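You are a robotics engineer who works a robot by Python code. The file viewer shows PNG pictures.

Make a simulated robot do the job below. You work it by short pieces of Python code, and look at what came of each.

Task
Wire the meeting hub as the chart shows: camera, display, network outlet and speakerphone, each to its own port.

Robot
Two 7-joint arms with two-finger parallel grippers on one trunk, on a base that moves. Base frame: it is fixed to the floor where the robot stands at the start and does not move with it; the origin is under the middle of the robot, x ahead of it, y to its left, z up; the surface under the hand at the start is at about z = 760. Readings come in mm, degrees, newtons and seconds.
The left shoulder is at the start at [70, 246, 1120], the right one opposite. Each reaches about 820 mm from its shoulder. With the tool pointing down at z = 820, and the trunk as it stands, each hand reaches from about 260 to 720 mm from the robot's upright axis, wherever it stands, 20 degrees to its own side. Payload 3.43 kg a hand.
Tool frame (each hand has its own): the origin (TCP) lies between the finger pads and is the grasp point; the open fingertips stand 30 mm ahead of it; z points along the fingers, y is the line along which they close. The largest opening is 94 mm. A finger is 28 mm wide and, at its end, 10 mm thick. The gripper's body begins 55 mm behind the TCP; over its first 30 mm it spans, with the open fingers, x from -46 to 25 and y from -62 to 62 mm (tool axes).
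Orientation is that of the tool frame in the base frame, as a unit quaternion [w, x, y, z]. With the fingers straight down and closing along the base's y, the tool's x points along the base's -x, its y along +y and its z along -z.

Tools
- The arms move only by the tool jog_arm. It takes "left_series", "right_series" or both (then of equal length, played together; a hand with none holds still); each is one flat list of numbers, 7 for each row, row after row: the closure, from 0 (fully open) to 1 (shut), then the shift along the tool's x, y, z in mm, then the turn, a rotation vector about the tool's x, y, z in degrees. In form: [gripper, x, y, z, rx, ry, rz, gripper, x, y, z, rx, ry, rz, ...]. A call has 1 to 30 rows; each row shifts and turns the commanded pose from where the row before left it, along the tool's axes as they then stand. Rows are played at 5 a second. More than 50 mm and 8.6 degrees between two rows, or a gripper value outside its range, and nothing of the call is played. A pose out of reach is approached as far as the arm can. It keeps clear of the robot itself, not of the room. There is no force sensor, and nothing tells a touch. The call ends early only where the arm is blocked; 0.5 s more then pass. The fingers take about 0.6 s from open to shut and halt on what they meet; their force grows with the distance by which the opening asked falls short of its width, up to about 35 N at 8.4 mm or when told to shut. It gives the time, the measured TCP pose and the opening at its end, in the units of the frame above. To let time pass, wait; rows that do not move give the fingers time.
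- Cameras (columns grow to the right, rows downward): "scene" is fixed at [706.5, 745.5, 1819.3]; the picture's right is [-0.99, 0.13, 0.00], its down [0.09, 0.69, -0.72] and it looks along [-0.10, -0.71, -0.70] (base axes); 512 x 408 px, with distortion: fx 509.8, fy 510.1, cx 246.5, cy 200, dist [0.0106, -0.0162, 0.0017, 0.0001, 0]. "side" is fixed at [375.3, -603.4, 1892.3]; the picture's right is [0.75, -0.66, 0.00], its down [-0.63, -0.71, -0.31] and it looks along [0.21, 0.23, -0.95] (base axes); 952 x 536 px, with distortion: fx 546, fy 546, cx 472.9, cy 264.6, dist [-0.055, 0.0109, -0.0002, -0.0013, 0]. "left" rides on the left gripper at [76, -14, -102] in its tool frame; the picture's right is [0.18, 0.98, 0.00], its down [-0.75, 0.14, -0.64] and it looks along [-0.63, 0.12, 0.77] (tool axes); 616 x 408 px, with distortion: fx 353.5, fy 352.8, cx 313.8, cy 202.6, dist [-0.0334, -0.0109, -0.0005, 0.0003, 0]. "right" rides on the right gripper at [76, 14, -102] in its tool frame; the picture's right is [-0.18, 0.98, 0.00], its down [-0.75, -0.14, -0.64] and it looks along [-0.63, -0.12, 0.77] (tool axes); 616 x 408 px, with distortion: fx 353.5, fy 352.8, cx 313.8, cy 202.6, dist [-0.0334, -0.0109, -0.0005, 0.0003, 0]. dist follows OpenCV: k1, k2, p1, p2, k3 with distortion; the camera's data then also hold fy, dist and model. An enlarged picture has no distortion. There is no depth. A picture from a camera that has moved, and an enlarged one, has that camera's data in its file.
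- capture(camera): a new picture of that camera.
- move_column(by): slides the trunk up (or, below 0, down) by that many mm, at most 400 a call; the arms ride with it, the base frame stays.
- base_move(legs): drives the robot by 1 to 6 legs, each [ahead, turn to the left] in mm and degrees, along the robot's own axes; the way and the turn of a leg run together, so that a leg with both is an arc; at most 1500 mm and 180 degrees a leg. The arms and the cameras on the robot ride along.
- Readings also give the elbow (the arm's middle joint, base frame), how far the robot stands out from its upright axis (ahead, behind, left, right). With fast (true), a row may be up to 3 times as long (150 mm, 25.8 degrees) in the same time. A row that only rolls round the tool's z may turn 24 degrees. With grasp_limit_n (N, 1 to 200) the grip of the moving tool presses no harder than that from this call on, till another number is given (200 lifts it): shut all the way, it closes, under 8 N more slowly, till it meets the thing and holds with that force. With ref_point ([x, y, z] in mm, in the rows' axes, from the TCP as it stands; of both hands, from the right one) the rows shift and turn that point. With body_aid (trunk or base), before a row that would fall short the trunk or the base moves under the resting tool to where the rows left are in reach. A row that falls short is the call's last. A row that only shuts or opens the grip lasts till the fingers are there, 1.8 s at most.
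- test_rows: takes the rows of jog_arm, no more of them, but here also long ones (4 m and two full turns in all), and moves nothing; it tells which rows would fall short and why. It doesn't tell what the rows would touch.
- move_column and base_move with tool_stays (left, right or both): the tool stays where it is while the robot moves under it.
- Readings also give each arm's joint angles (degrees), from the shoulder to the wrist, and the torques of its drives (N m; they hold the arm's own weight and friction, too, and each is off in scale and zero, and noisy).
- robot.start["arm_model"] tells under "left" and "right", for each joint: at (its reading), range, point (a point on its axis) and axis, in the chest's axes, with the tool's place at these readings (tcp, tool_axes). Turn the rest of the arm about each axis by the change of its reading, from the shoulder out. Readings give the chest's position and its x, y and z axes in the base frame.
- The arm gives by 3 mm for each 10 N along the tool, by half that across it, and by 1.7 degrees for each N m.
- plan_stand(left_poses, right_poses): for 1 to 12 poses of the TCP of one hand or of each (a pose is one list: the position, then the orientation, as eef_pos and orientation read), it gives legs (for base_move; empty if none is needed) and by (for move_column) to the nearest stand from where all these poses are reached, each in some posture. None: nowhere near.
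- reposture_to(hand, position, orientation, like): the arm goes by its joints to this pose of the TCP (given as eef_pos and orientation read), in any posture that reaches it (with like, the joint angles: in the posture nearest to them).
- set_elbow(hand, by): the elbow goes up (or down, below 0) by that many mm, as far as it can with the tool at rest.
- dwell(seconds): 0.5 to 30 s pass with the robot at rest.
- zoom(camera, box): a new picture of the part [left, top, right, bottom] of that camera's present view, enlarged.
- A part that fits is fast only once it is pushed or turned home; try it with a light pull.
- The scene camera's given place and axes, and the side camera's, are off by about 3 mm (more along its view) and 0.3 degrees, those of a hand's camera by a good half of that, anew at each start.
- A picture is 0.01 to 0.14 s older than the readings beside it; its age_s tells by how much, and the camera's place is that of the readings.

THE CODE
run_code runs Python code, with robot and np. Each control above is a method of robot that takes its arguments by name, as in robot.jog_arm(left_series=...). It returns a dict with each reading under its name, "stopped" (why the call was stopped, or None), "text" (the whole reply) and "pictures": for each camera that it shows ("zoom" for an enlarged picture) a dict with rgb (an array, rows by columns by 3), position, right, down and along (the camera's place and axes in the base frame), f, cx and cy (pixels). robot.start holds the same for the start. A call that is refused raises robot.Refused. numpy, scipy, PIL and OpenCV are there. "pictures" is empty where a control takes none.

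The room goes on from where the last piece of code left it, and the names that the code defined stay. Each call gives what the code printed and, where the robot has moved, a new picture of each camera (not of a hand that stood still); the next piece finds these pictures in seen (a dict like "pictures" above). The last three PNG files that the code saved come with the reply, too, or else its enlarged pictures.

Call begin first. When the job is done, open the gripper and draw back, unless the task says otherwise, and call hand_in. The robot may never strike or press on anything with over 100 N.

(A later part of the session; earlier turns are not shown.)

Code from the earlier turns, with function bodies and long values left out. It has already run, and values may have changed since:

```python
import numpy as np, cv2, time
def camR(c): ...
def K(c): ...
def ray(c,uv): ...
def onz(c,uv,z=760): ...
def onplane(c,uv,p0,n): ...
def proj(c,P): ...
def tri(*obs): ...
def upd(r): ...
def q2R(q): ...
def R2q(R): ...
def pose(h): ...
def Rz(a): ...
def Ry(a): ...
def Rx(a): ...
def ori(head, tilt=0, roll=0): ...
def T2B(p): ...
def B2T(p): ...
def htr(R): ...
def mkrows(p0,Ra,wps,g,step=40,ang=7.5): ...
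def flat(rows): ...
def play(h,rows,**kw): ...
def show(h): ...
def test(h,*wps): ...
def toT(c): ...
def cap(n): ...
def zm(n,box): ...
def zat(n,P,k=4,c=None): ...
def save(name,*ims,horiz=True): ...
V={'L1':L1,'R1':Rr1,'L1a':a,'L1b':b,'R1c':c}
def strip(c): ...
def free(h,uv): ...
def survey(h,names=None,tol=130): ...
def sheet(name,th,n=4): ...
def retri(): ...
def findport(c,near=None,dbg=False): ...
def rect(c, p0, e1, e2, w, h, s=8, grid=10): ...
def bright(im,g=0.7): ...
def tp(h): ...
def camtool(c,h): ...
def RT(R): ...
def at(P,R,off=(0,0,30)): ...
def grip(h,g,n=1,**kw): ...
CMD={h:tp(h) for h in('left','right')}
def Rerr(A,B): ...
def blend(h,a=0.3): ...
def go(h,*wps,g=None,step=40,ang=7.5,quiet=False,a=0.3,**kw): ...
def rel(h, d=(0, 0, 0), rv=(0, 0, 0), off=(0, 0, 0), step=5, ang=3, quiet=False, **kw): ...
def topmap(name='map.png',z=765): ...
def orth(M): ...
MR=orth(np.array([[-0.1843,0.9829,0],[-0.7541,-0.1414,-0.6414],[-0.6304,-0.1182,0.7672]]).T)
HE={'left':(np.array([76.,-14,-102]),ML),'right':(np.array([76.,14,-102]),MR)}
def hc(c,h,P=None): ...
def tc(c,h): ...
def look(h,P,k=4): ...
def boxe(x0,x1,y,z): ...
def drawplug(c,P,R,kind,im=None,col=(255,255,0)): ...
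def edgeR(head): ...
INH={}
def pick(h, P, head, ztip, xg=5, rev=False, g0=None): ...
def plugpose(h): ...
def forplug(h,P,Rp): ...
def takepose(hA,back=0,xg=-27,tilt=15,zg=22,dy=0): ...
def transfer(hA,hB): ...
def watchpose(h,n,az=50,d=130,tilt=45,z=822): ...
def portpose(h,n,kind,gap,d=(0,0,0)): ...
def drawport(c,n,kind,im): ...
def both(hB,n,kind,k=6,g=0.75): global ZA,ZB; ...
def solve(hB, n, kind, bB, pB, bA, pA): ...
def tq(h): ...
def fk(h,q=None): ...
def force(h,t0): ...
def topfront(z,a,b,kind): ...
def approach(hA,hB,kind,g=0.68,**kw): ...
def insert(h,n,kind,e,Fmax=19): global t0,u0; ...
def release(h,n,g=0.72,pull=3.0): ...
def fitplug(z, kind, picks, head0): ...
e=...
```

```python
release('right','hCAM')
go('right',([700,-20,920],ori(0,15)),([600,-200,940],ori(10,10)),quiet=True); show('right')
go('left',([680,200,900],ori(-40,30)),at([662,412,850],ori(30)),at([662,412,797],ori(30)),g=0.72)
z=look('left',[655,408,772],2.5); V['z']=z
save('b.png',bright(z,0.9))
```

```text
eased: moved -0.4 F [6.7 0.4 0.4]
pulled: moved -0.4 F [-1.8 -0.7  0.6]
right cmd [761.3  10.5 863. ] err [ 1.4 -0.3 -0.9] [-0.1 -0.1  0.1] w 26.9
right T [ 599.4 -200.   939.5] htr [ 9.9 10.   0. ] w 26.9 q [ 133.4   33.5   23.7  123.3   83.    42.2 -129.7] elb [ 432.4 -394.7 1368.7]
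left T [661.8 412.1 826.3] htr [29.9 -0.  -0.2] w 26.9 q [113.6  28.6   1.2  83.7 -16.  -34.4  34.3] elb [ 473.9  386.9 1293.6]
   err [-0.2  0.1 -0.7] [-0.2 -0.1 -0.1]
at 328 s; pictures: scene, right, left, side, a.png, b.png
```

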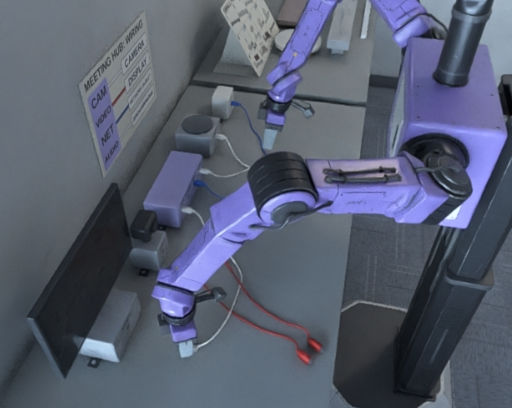

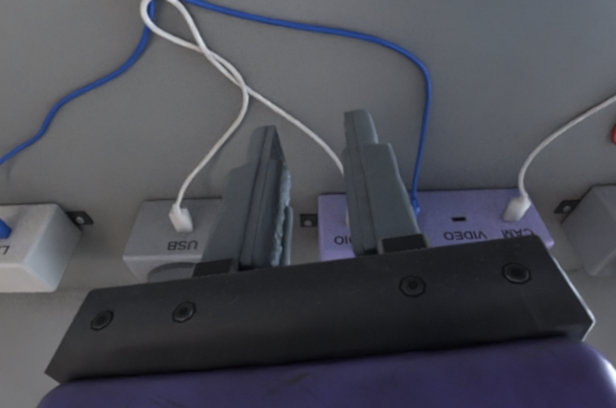

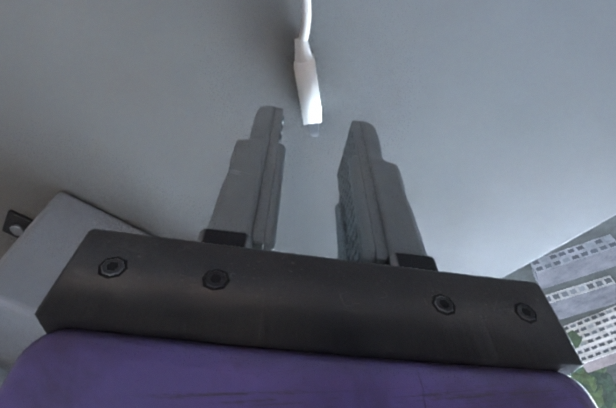

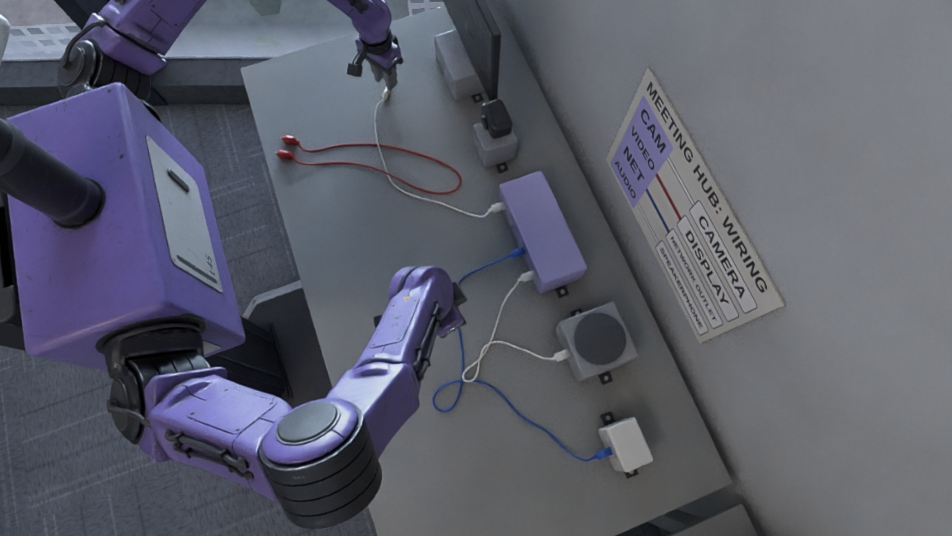

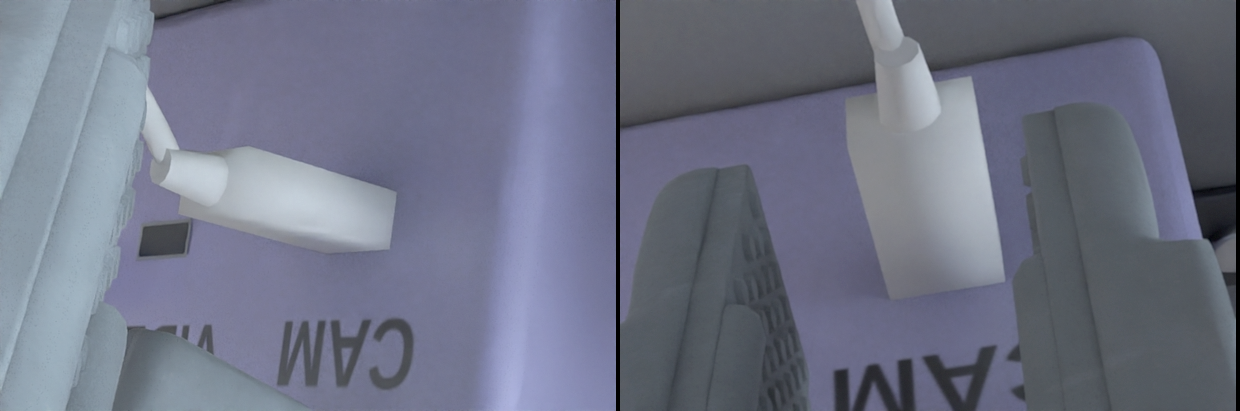

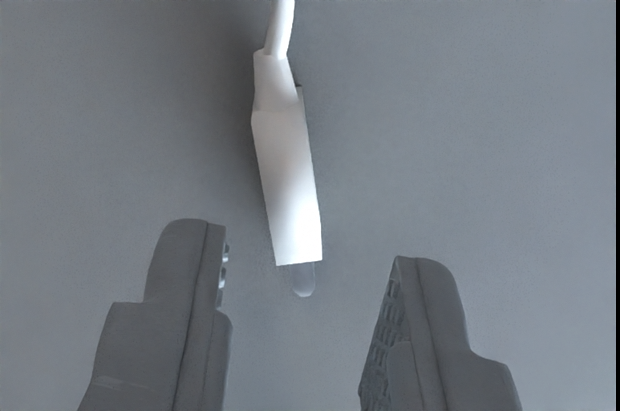

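```python
P,hd=fitplug(V['z'],'white',{'ftr':(276,266),'ftl':(323,260),'rtr':(251,122),'rbl':(302,86)},48)
pick('left',P,hd,765,xg=-12)
SP=np.array([540.,60,768])
go('left',forplug('left',[600,330,830],edgeR(10)),forplug('left',[550,200,820],edgeR(-50)),forplug('left',SP+[0,0,40],edgeR(-90)),step=25)
go('left',forplug('left',SP+[0,0,0.8],edgeR(-90)),step=8)
grip('left',0.72,1); rel('left',[0,0,35],step=10)
z=look('left',SP+[0,12,4],3); V['z']=z; save('a.png',drawplug(z,SP,edgeR(-90),'white'))
```

```text
plug [663.3 413.  768. ] 48.7 res [ 0.5  0.8 -0.4  0.8 -0.3 -0.4  0.2 -0.9]
left T [655.7 403.7 795.6] htr [48.8  0.2  0.2] w 26.9 q [108.2  24.3  -0.7  81.8  -8.5 -29.7  47.2] elb [ 489.   367.1 1273.7]
   err [ 0.3 -0.3  0.6] [0.3 0.  0. ]
width 7.6 in hand [-12.    0.1  27.2]
left cmd [655.5 403.9 840.2] err [ 0.9  0.8 -0.5] [0.2 0.  0. ] w 7.6
left T [540.2  72.2 835.5] htr [-89.8   0.   -0.2] w 7.6 q [118.8  -7.3  25.4 110.8 -58.  -23.9  -2.5] elb [ 491.3  199.6 1334.3]
   err [0.3 0.2 0.3] [0.  0.2 0.2]
left T [540.2  71.3 795.6] htr [-90.4   0.1   0.1] w 7.6 q [112.8 -11.2  22.  106.  -61.2 -20.1  -1.4] elb [ 500.7  178.6 1299.7]
   err [ 0.3 -0.7 -0.4] [-0.  -0.  -0.5]
left cmd [540.   71.8 830.9] err [-0.4 -0.4  1.1] [ 0.1 -0.1 -0.3] w 26.8
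at 340 s; pictures: scene, left, side, b.png, a.png
```

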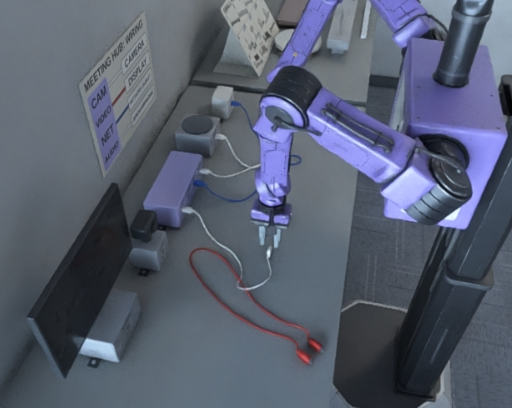

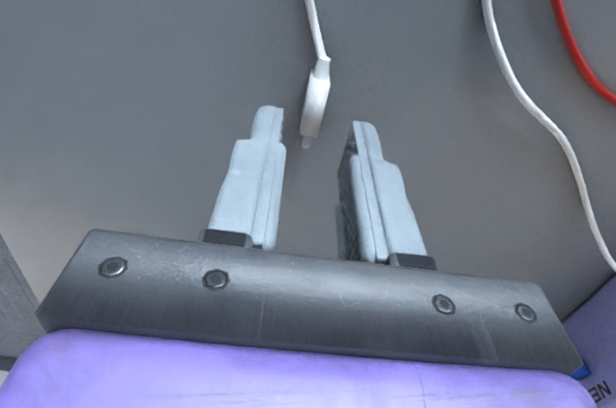

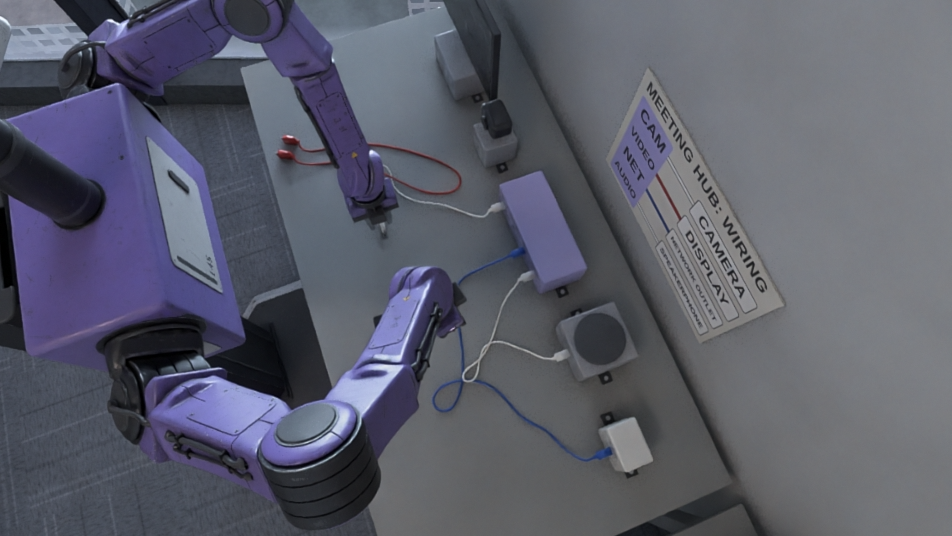

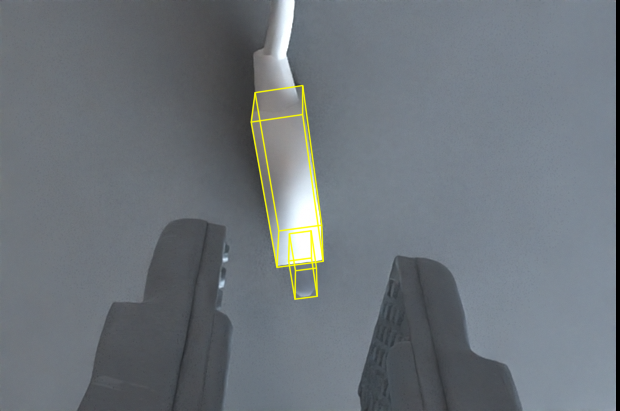

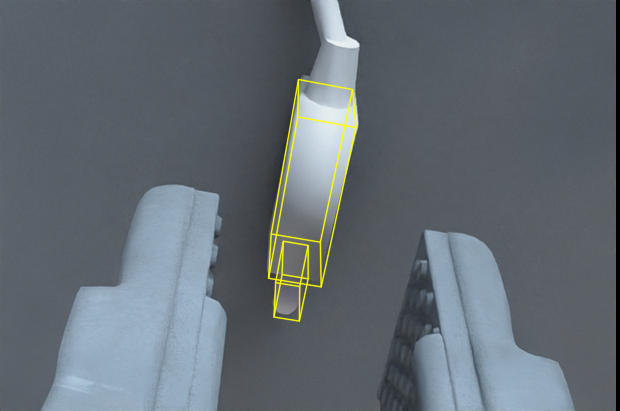

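```python
go('left',([540,100,900],ori(-90)),([520,280,950],ori(-100,10)))
def repost(h,p,R,like):
    r=upd(robot.reposture_to(hand=h,position=[float(x) for x in T2B(p)],orientation=R2q(R),like=like)); print(r['stopped']); CMD[h]=(np.array(p,float),RT(R)); print(blend(h,0.5)); show(h)
repost('right',[560,-150,950],ori(60,0),[120,25,20,115,-30,-30,-30])
INH['right']=(np.array([-5.,0,26]),RT(ori(90)).T@edgeR(-90))
HP=np.array([570.,30,860]); HR=Rz(-110)@Rx(-135)
test('right',at([540,55,830],ori(90)),at([540,55,764],ori(90)),at([540,55,830],ori(90)),forplug('right',HP,HR))
sv=CMD['right']; p,R=forplug('right',HP,HR); CMD['right']=(p,RT(R))
w1,w2=takepose('right',70),takepose('right',0); CMD['right']=sv
print(w1[0],htr(w1[1]))
test('left',w1,w2,([620,130,900],ori(-50,15,20)),([680,166,860],ori(0,15)),([780,166,826],ori(0,15)))
```

```text
left T [520.6 281.3 948.7] htr [-100.1   10.3    0.4] w 26.8 q [152.2  50.6   1.2 131.2 -55.1 -45.3 -50.8] elb [ 342.6  472.9 1366.7]
   err [ 0.6  1.3 -1.3] [-0.3 -0.4 -0.1]
None
(array([-0.4,  0.4, -0.7]), array([ 0.2, -0. ,  0. ]))
right T [ 559.6 -149.6  949.3] htr [60.   0.1  0.1] w 26.9 q [142.7   3.4  18.2 123.3 -25.6 -29.2  -9.1] elb [ 429.5 -252.9 1435. ]
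every row is in reach
[520.5  82.8 924.5] [-110.   15.   45.]
left hand would fall short: row 1 (row 1: joint 4 at its end (1 is at the shoulder); short by 66.0 mm and 16.0 degrees; another posture of the arm reaches the last pose; with body_aid the robot looks for a place from which the rows are in reach)
at 345 s; pictures: scene, right, left, side
```

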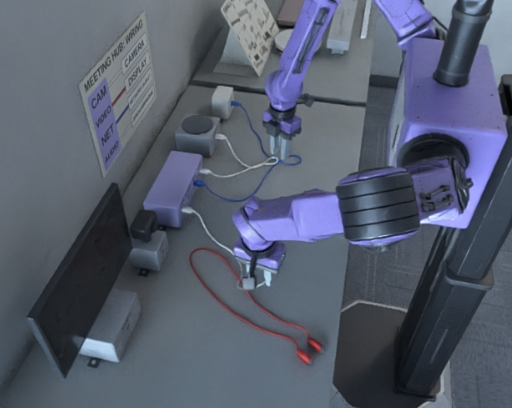

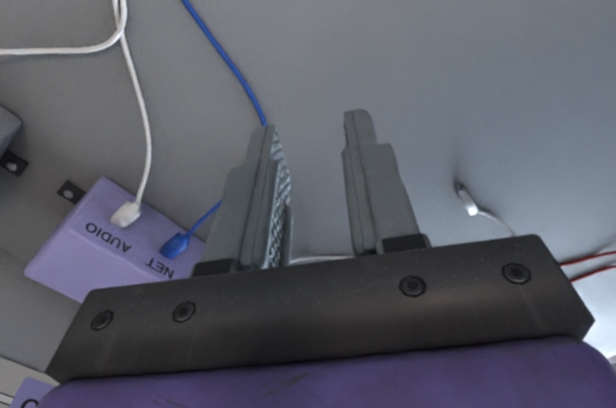

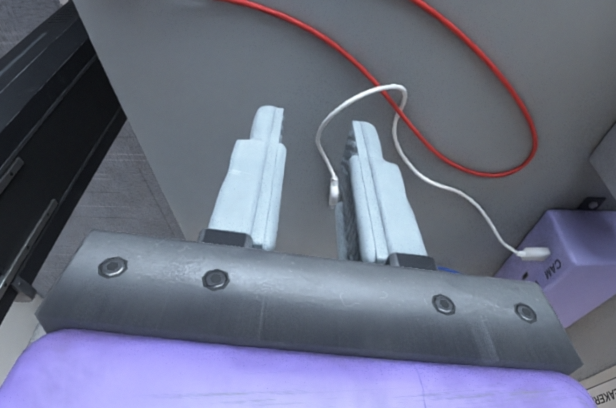

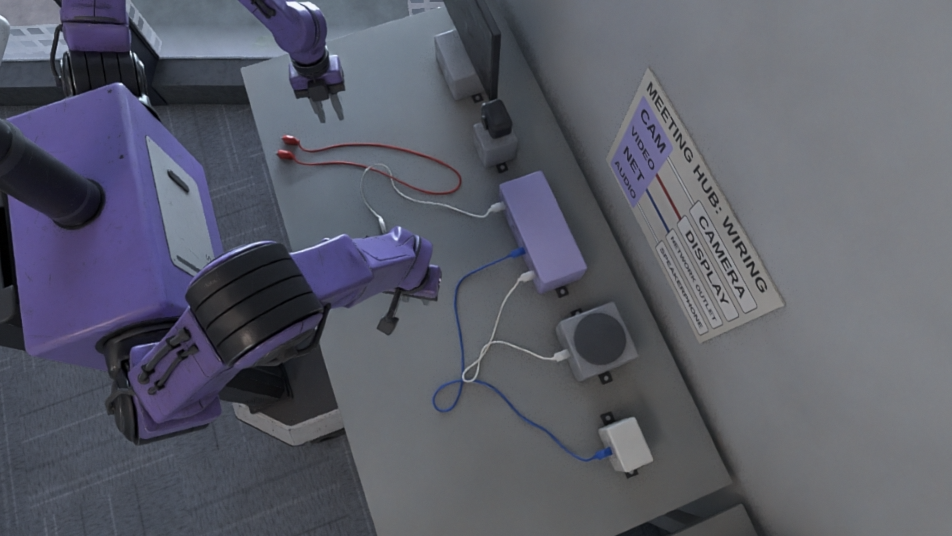

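```python
def tryho(HP,th,a):
    HR=Rz(th)@Rx(-90-a); sv=CMD['right']; p,R=forplug('right',HP,HR); CMD['right']=(p,RT(R))
    w1,w2=takepose('right',60),takepose('right',0); CMD['right']=sv
    wr=p-190*RT(R)[:,2]; wl=w1[0]-190*RT(w1[1])[:,2]
    print(HP,th,a,'wrists',wr,wl,np.linalg.norm(wr-[230,-246,1220]).round(),np.linalg.norm(wl-[230,246,1220]).round())
    test('right',at([540,55,830],ori(90)),(p,R)); test('left',w1,w2,([640,130,900],ori(-50,15,20)),([680,166,860],ori(0,15)),([780,166,826],ori(0,15)))
tryho(np.array([630.,20,850]),-110,45)
tryho(np.array([620.,20,850]),-120,55)
```

```text
[630.  20. 850.] -110 45 wrists [ 771.8  -36.9 1002.7] [ 482.1  161.  1037.2] 620.0 323.0
every row is in reach
every row is in reach
[620.  20. 850.] -120 55 wrists [770.7 -72.8 973.9] [ 529.4  166.8 1066.9] 619.0 345.0
every row is in reach
every row is in reach
at 345 s; pictures: scene, side
```

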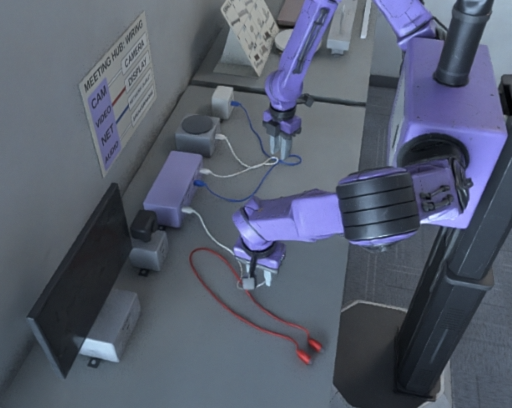

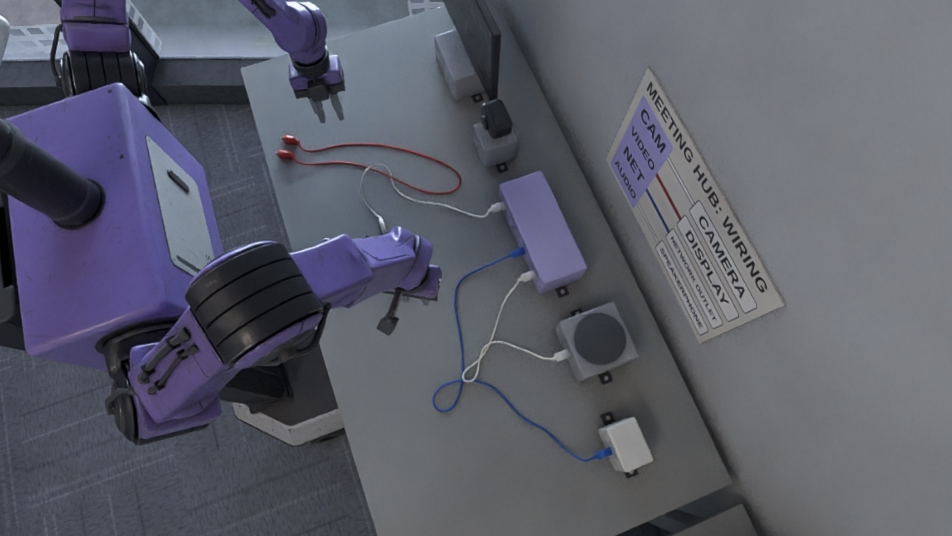

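```python
tryho(np.array([605.,-5,855]),-120,48)
go('right',at([540,62,850],ori(90)),at([540,62,797],ori(90)),g=0.72)
z=look('right',[540,70,772],3); V['z']=z; save('a.png',bright(z,0.9),drawplug(z,np.array([540,60.6,768]),edgeR(-90),'white'))
```

```text
[605.  -5. 855.] -120 48 wrists [741.5 -89.6 999.5] [ 492.5  154.5 1051.8] 579.0 325.0
every row is in reach
every row is in reach
right T [538.3  61.4 827.5] htr [89.8 -0.2 -0.3] w 26.9 q [107.4 -16.1  38.9  91.7 -53.1 -42.7   7.9] elb [ 497.  -146.  1278.7]
   err [-1.7 -0.6  0.5] [-0.2 -0.3 -0.2]
at 348 s; pictures: scene, right, side, a.png
```

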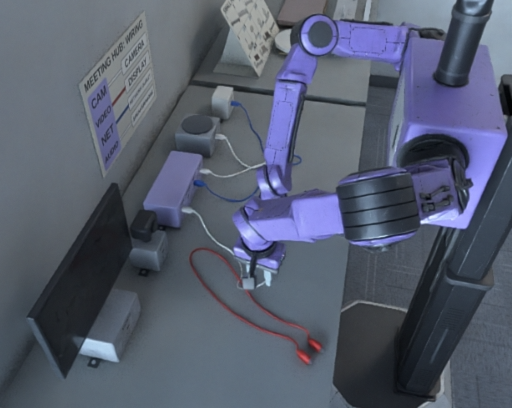

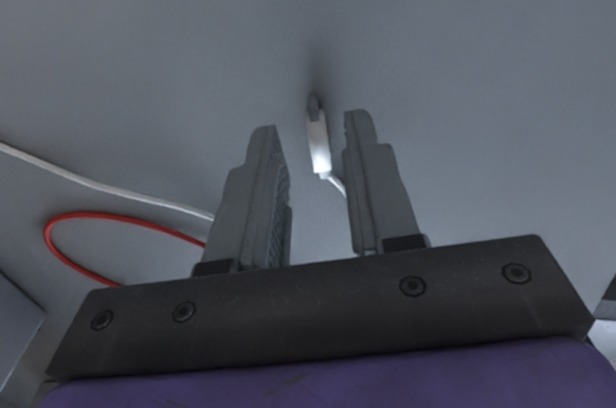

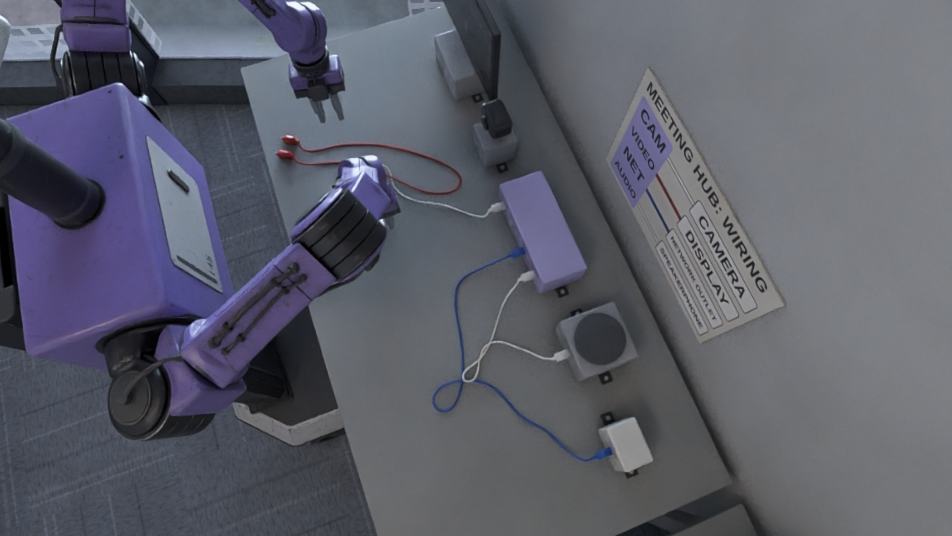

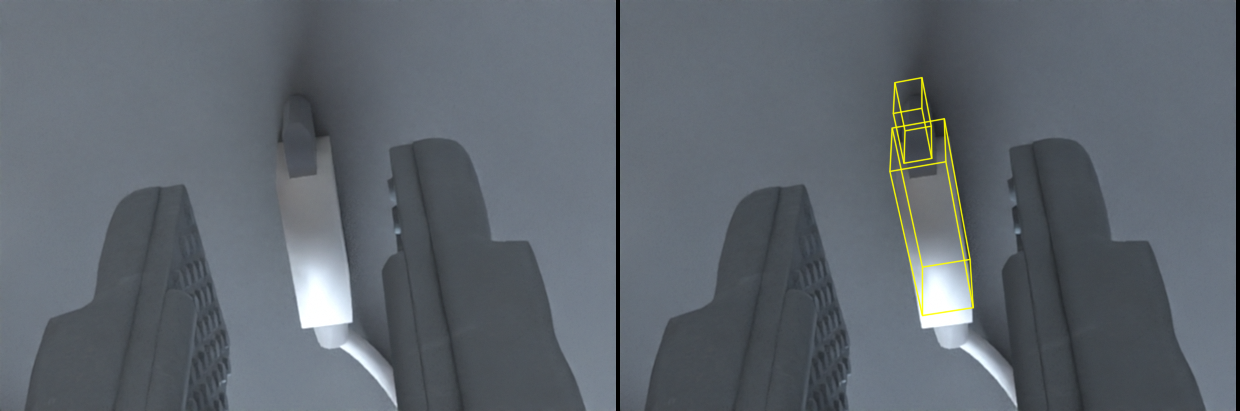

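```python
HE['right']=(np.array([77.3,13.7,-101.3]),MR)
z=hc(V['z'],'right')
P,hd=fitplug(z,'white',{'rtl':(302,328),'rtr':(352,321),'fbl':(278,143),'fbr':(329,137)},-90)
P=(P+[540,60.6,768])/2
pick('right',P,hd,764,rev=True)
HP=np.array([605.,-5,855]); HR=Rz(-120)@Rx(-138)
go('right',forplug('right',[570,30,840],edgeR(-100)),forplug('right',HP,HR),step=25)
approach('right','left','white')
```

```text
plug [539.8  62.  768. ] -92.0 res [-0.2  1.2  0.5  1.9 -0.7 -0.6  0.4 -2. ]
right T [541.5  56.4 794.4] htr [88.  -0.1  0.1] w 26.9 q [ 99.4 -13.   39.6  88.2 -61.1 -45.3  12.4] elb [ 508.9 -159.8 1237.9]
   err [1.8 0.1 0.4] [-0.1  0.1 -0. ]
width 7.4 in hand [-5.   0.5 26.1]
right cmd [540.3  56.3 839.1] err [ 0.9 -0.9 -0.3] [-0.1  0.  -0. ] w 7.4
right T [619.9 -20.5 872.8] htr [60.2  0.2 47.9] w 7.4 q [ 83.7  11.   57.6  57.8  -0.9 -94.7  -4.7] elb [ 517.9 -275.7 1168.4]
   err [ 0.3 -1.3  0.7] [ 0.1 -0.1  0.1]
at 357 s; pictures: scene, right, left, side, b.png, a.png
```

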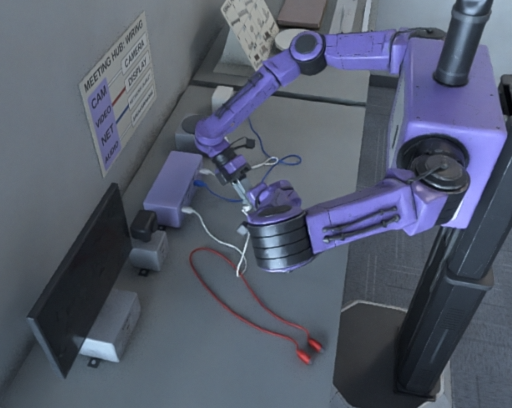

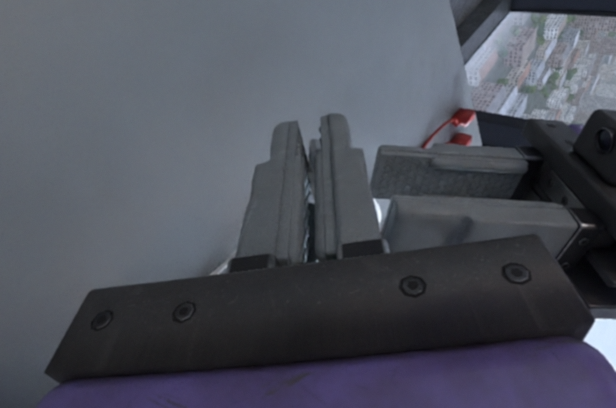

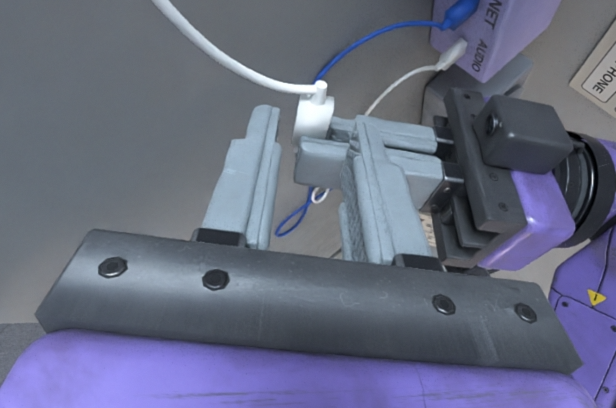

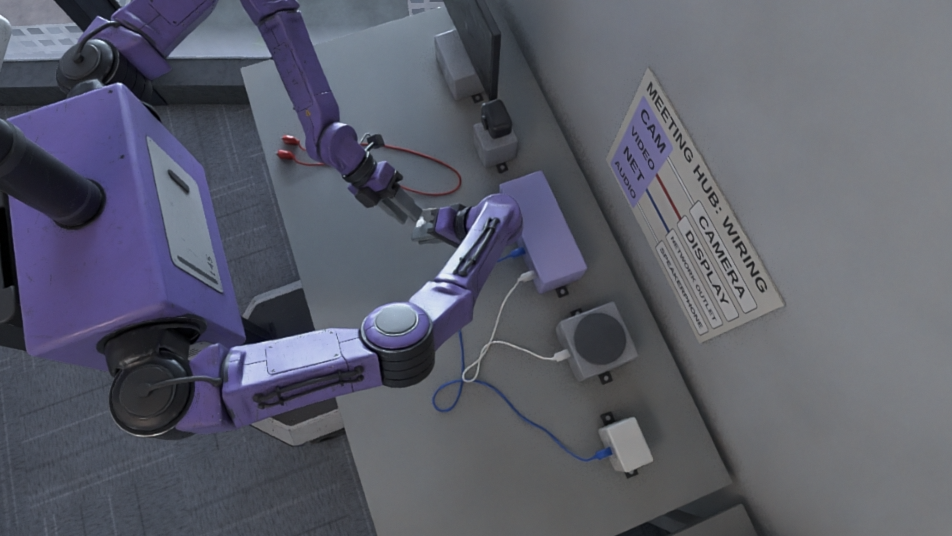

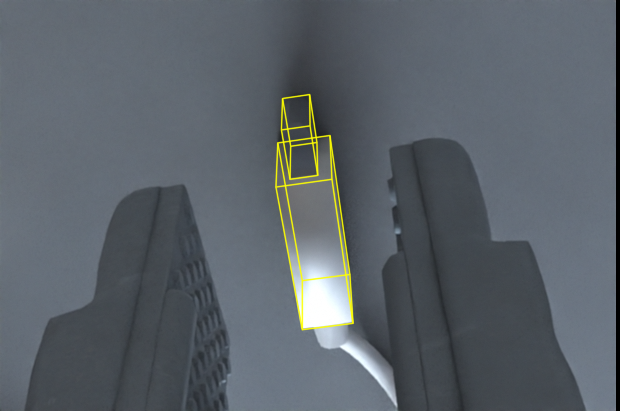

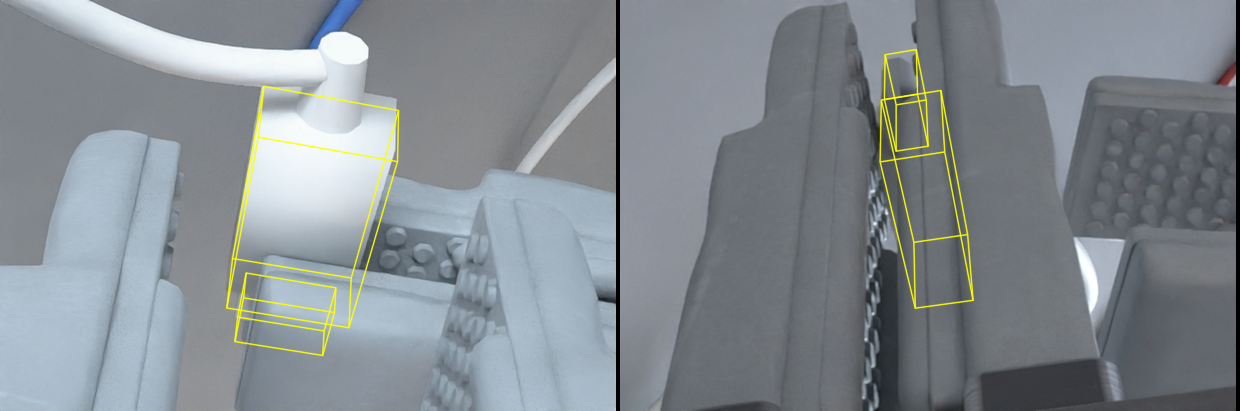

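```python
P,Rp=plugpose('right'); z=look('left',P-22*Rp[:,0],6)
im=(255*(z['rgb']/255.)**1.8).astype(np.uint8)
save('a.png',im,drawplug(z,P,Rp,'white',im,col=(255,0,0)))
```

```text
at 357 s; pictures: a.png
```

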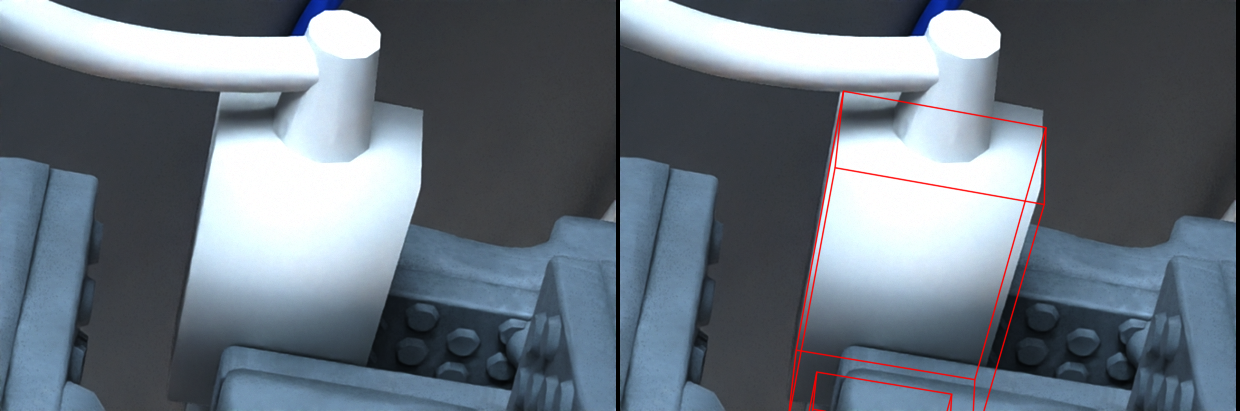

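```python
INH['right']=(INH['right'][0]-1.2*INH['right'][1][:,0],INH['right'][1])
go('left',takepose('right',0,dy=0.0,xg=-27.7),step=8)
transfer('right','left')
P,Rp=plugpose('left')
zb=look('left',P-5*Rp[:,0],4); za=look('right',P-5*Rp[:,0],3)
save('d.png',drawplug(zb,P,Rp,'white',bright(zb)),drawplug(za,P,Rp,'white',bright(za)))
go('right',([640,-120,950],ori(55,10,20)),([600,-130,930],ori(50,25)),g=0.45)
go('left',forplug('left',[610,70,860],Rz(-80)@Rx(-160)),forplug('left',[650,140,850],Rz(-30)@Rx(180)),portpose('left','cam','white',90,(0,0,30)),portpose('left','cam','white',50,(0,0,8)),step=25)
test('right',watchpose('right','cam',az=55,d=250,z=890),watchpose('right','cam',az=55,d=170,z=845))
```

```text
left T [609.4  32.2 871.3] htr [-120.1   14.8   42. ] w 29.5 q [  87.9   38.4   54.1  116.1 -152.9  -32.8    6.2] elb [ 470.   412.1 1193.5]
   err [-0.6  0.6  0.3] [ 0.1 -0.   0.1]
B width 14.9
right cmd [645.7 -41.5 902.4] err [-0.8  0.7 -1.2] [0.1 0.  0.1] w 26.8
B width 14.9 [-26.8   0.   29.4]
right T [ 600.  -130.4  927.9] htr [50.1 25.   0.6] w 51.9 q [125.1  36.9  29.3 124.9 -99.8 -26.2  46. ] elb [ 444.9 -408.  1335.7]
   err [-0.  -0.4 -2.1] [0.3 0.5 0.1]
left T [712.7 166.2 834.1] htr [ 0.2 15.  -0.1] w 14.9 q [ 88.   34.   59.7  90.  -91.9 -60.1  82.3] elb [ 485.8  388.9 1196. ]
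   err [0.1 0.1 0.1] [-0.1 -0.   0.2]
every row is in reach
at 370 s; pictures: scene, right, left, side, d.png
```

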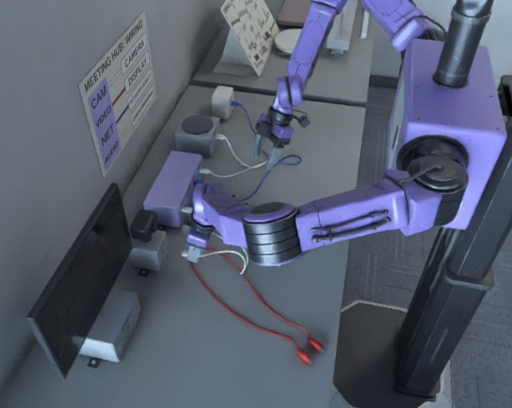

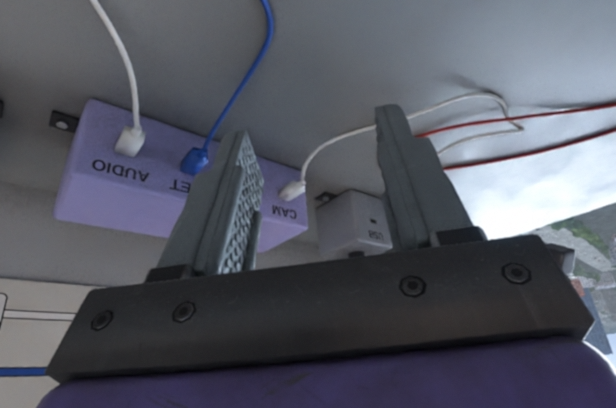

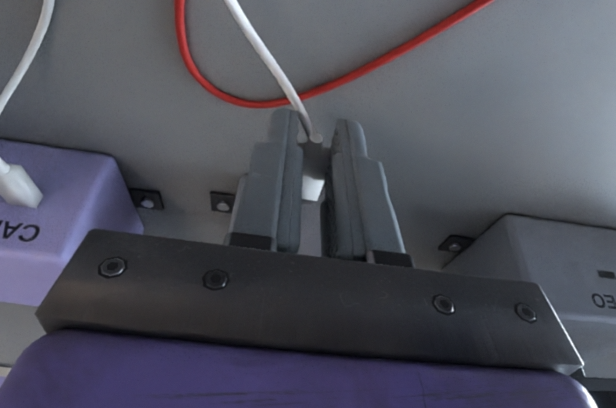

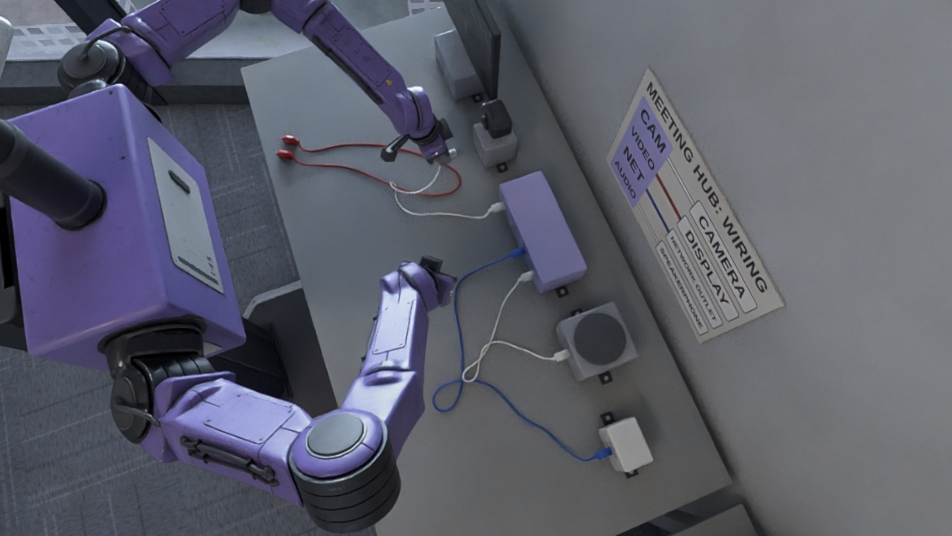

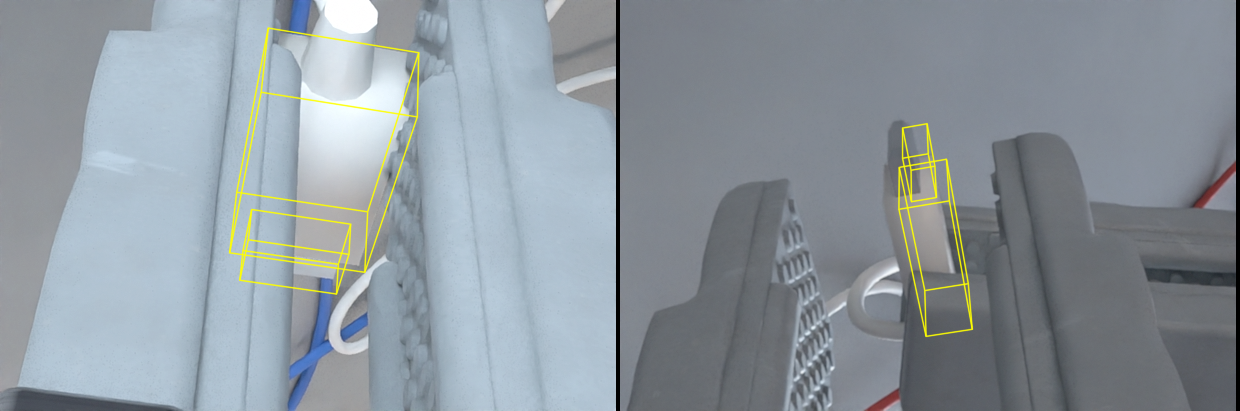

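```python
za=zat('side',[830,166,890],6); zb=zat('scene',[830,166,890],5)
ims=[]
for z in(za,zb):
    im=bright(z,0.6).copy()
    for u in(804.5,824.5,844.5):
        for zz in(840,880,920):
            q=proj(z,[u,166,zz])[0]; cv2.drawMarker(im,(int(q[0]),int(q[1])),(255,255,0) if u<805 else (255,0,0),cv2.MARKER_CROSS,7,1)
    ims.append(im)
save('a.png',ims[0]);save('b.png',ims[1])
```

```text
at 370 s; pictures: a.png, b.png
```

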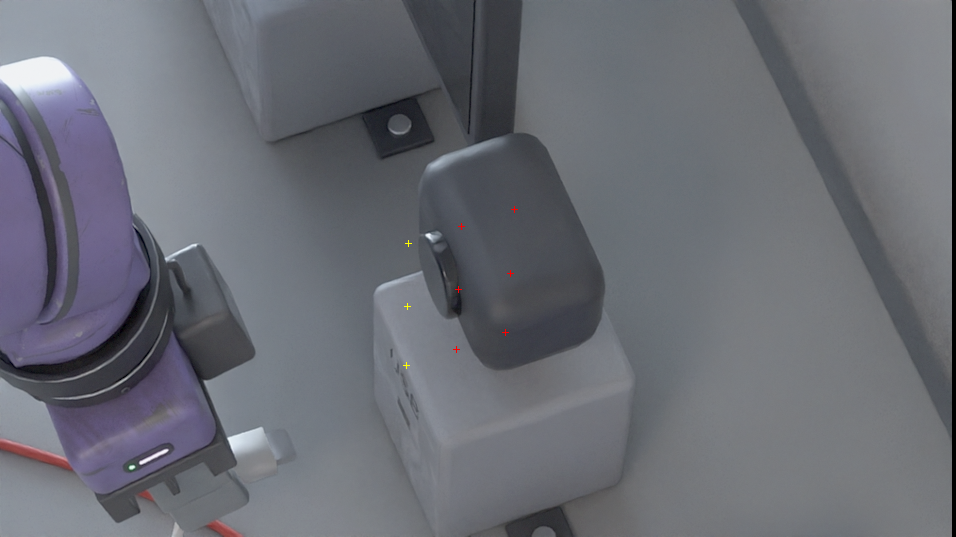

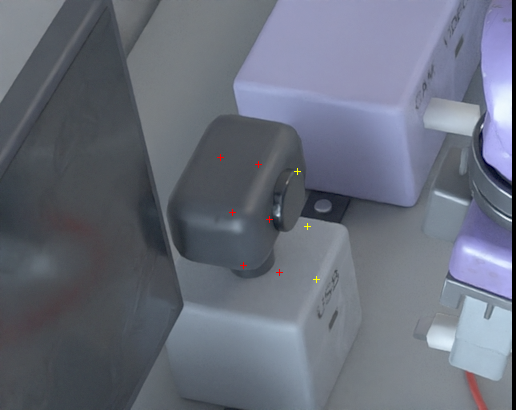

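```python
go('right',watchpose('right','cam',az=55,d=260,z=890),watchpose('right','cam',az=55,d=175,z=848),step=25)
go('left',portpose('left','cam','white',20),portpose('left','cam','white',7),step=8)
both('left','cam','white')
```

```text
right T [704.4  24.5 847.8] htr [55.1 45.  -0.1] w 51.9 q [  85.7   22.2   55.9   89.5 -136.3  -17.3   60.2] elb [ 505.6 -333.3 1178.7]
   err [ 0.3  1.7 -0.2] [-0.1 -0.1  0.1]
left T [755.2 167.5 825.9] htr [-0.  15.1 -0. ] w 14.9 q [ 84.5  28.8  62.6  77.1 -86.8 -59.1  73. ] elb [ 493.1  364.1 1178.6]
   err [-0.3  1.4 -0.1] [-0.  -0.1 -0. ]
at 374 s; pictures: scene, right, left, side, a.png, b.png, c.png
```

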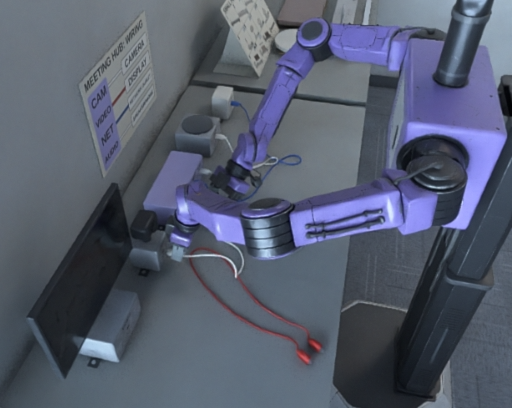

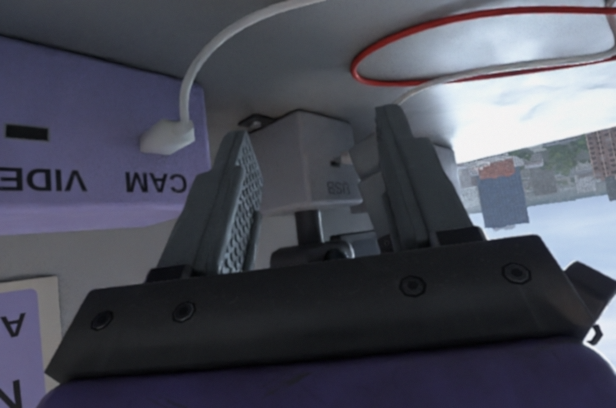

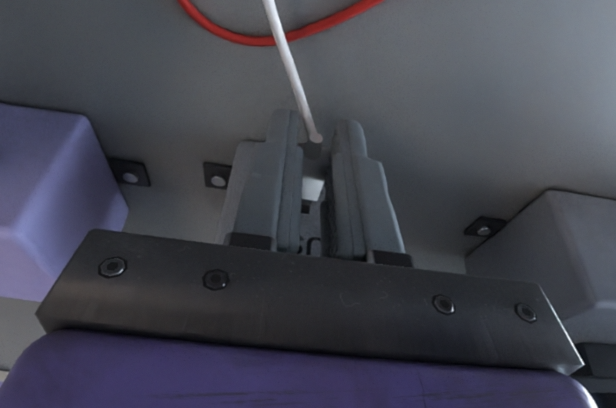

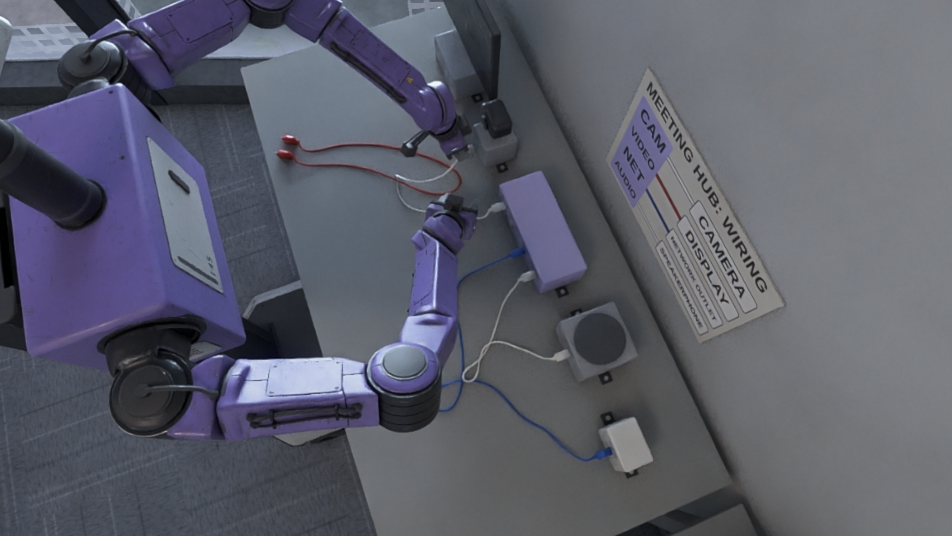

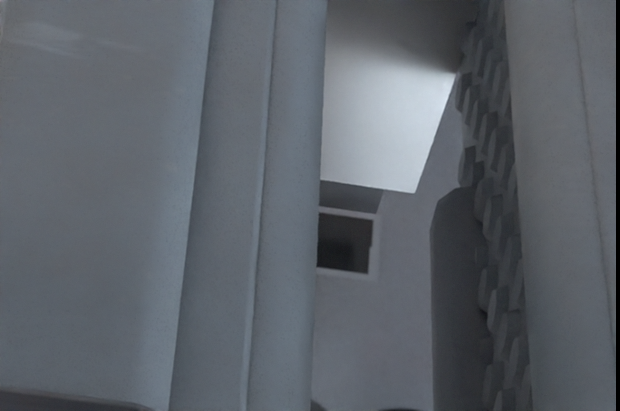

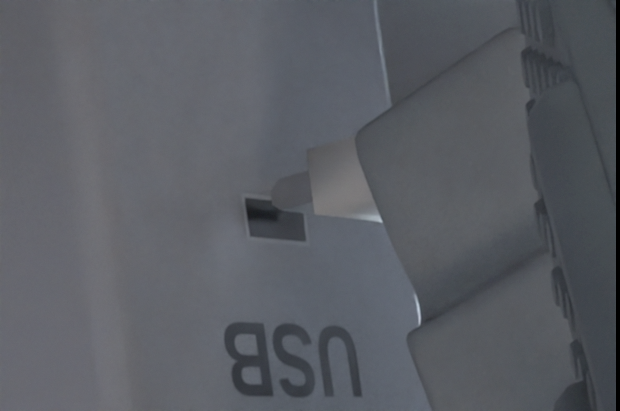

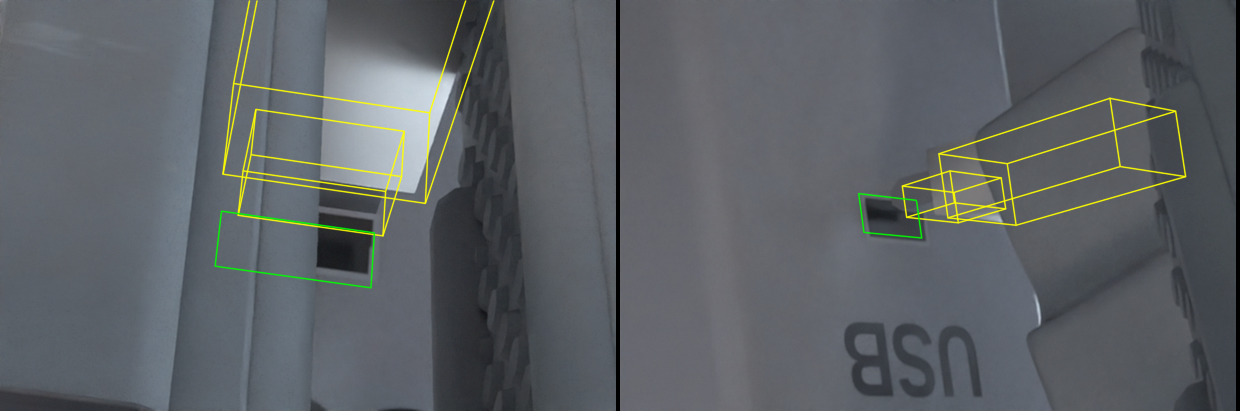

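```python
e=solve('left','cam','white',{(1,1):(415,193)},{(1,1):(368,274),(1,-1):(373,220)},{(-1,-1):(306,150),(-1,1):(314,213)},{(-1,-1):(245,198),(-1,1):(250,237),(1,1):(306,242)})
rel('left',[-e[0]-3.5,-e[1],-e[2]*0.8],step=2)
both('left','cam','white')
```

```text
body [[-10.0, -10.0]] slot [[-2.0, -13.0], [-1.0, -12.0]]
 body [[-12.0, -3.0], [-13.0, -4.0]] slot [[7.0, 5.0], [6.0, 5.0], [5.0, 5.0]]
delta [2.96, -0.29, -1.79] resid px [ 0.3 -0.8 -0.7  1.3] tip minus slot [-4.12, 0.12, -1.79]
left cmd [756.1 166.4 827.4] err [-0.1 -0.2  0.3] [-0.  -0.1 -0. ] w 14.9
at 375 s; pictures: scene, side, a.png, b.png, c.png
```

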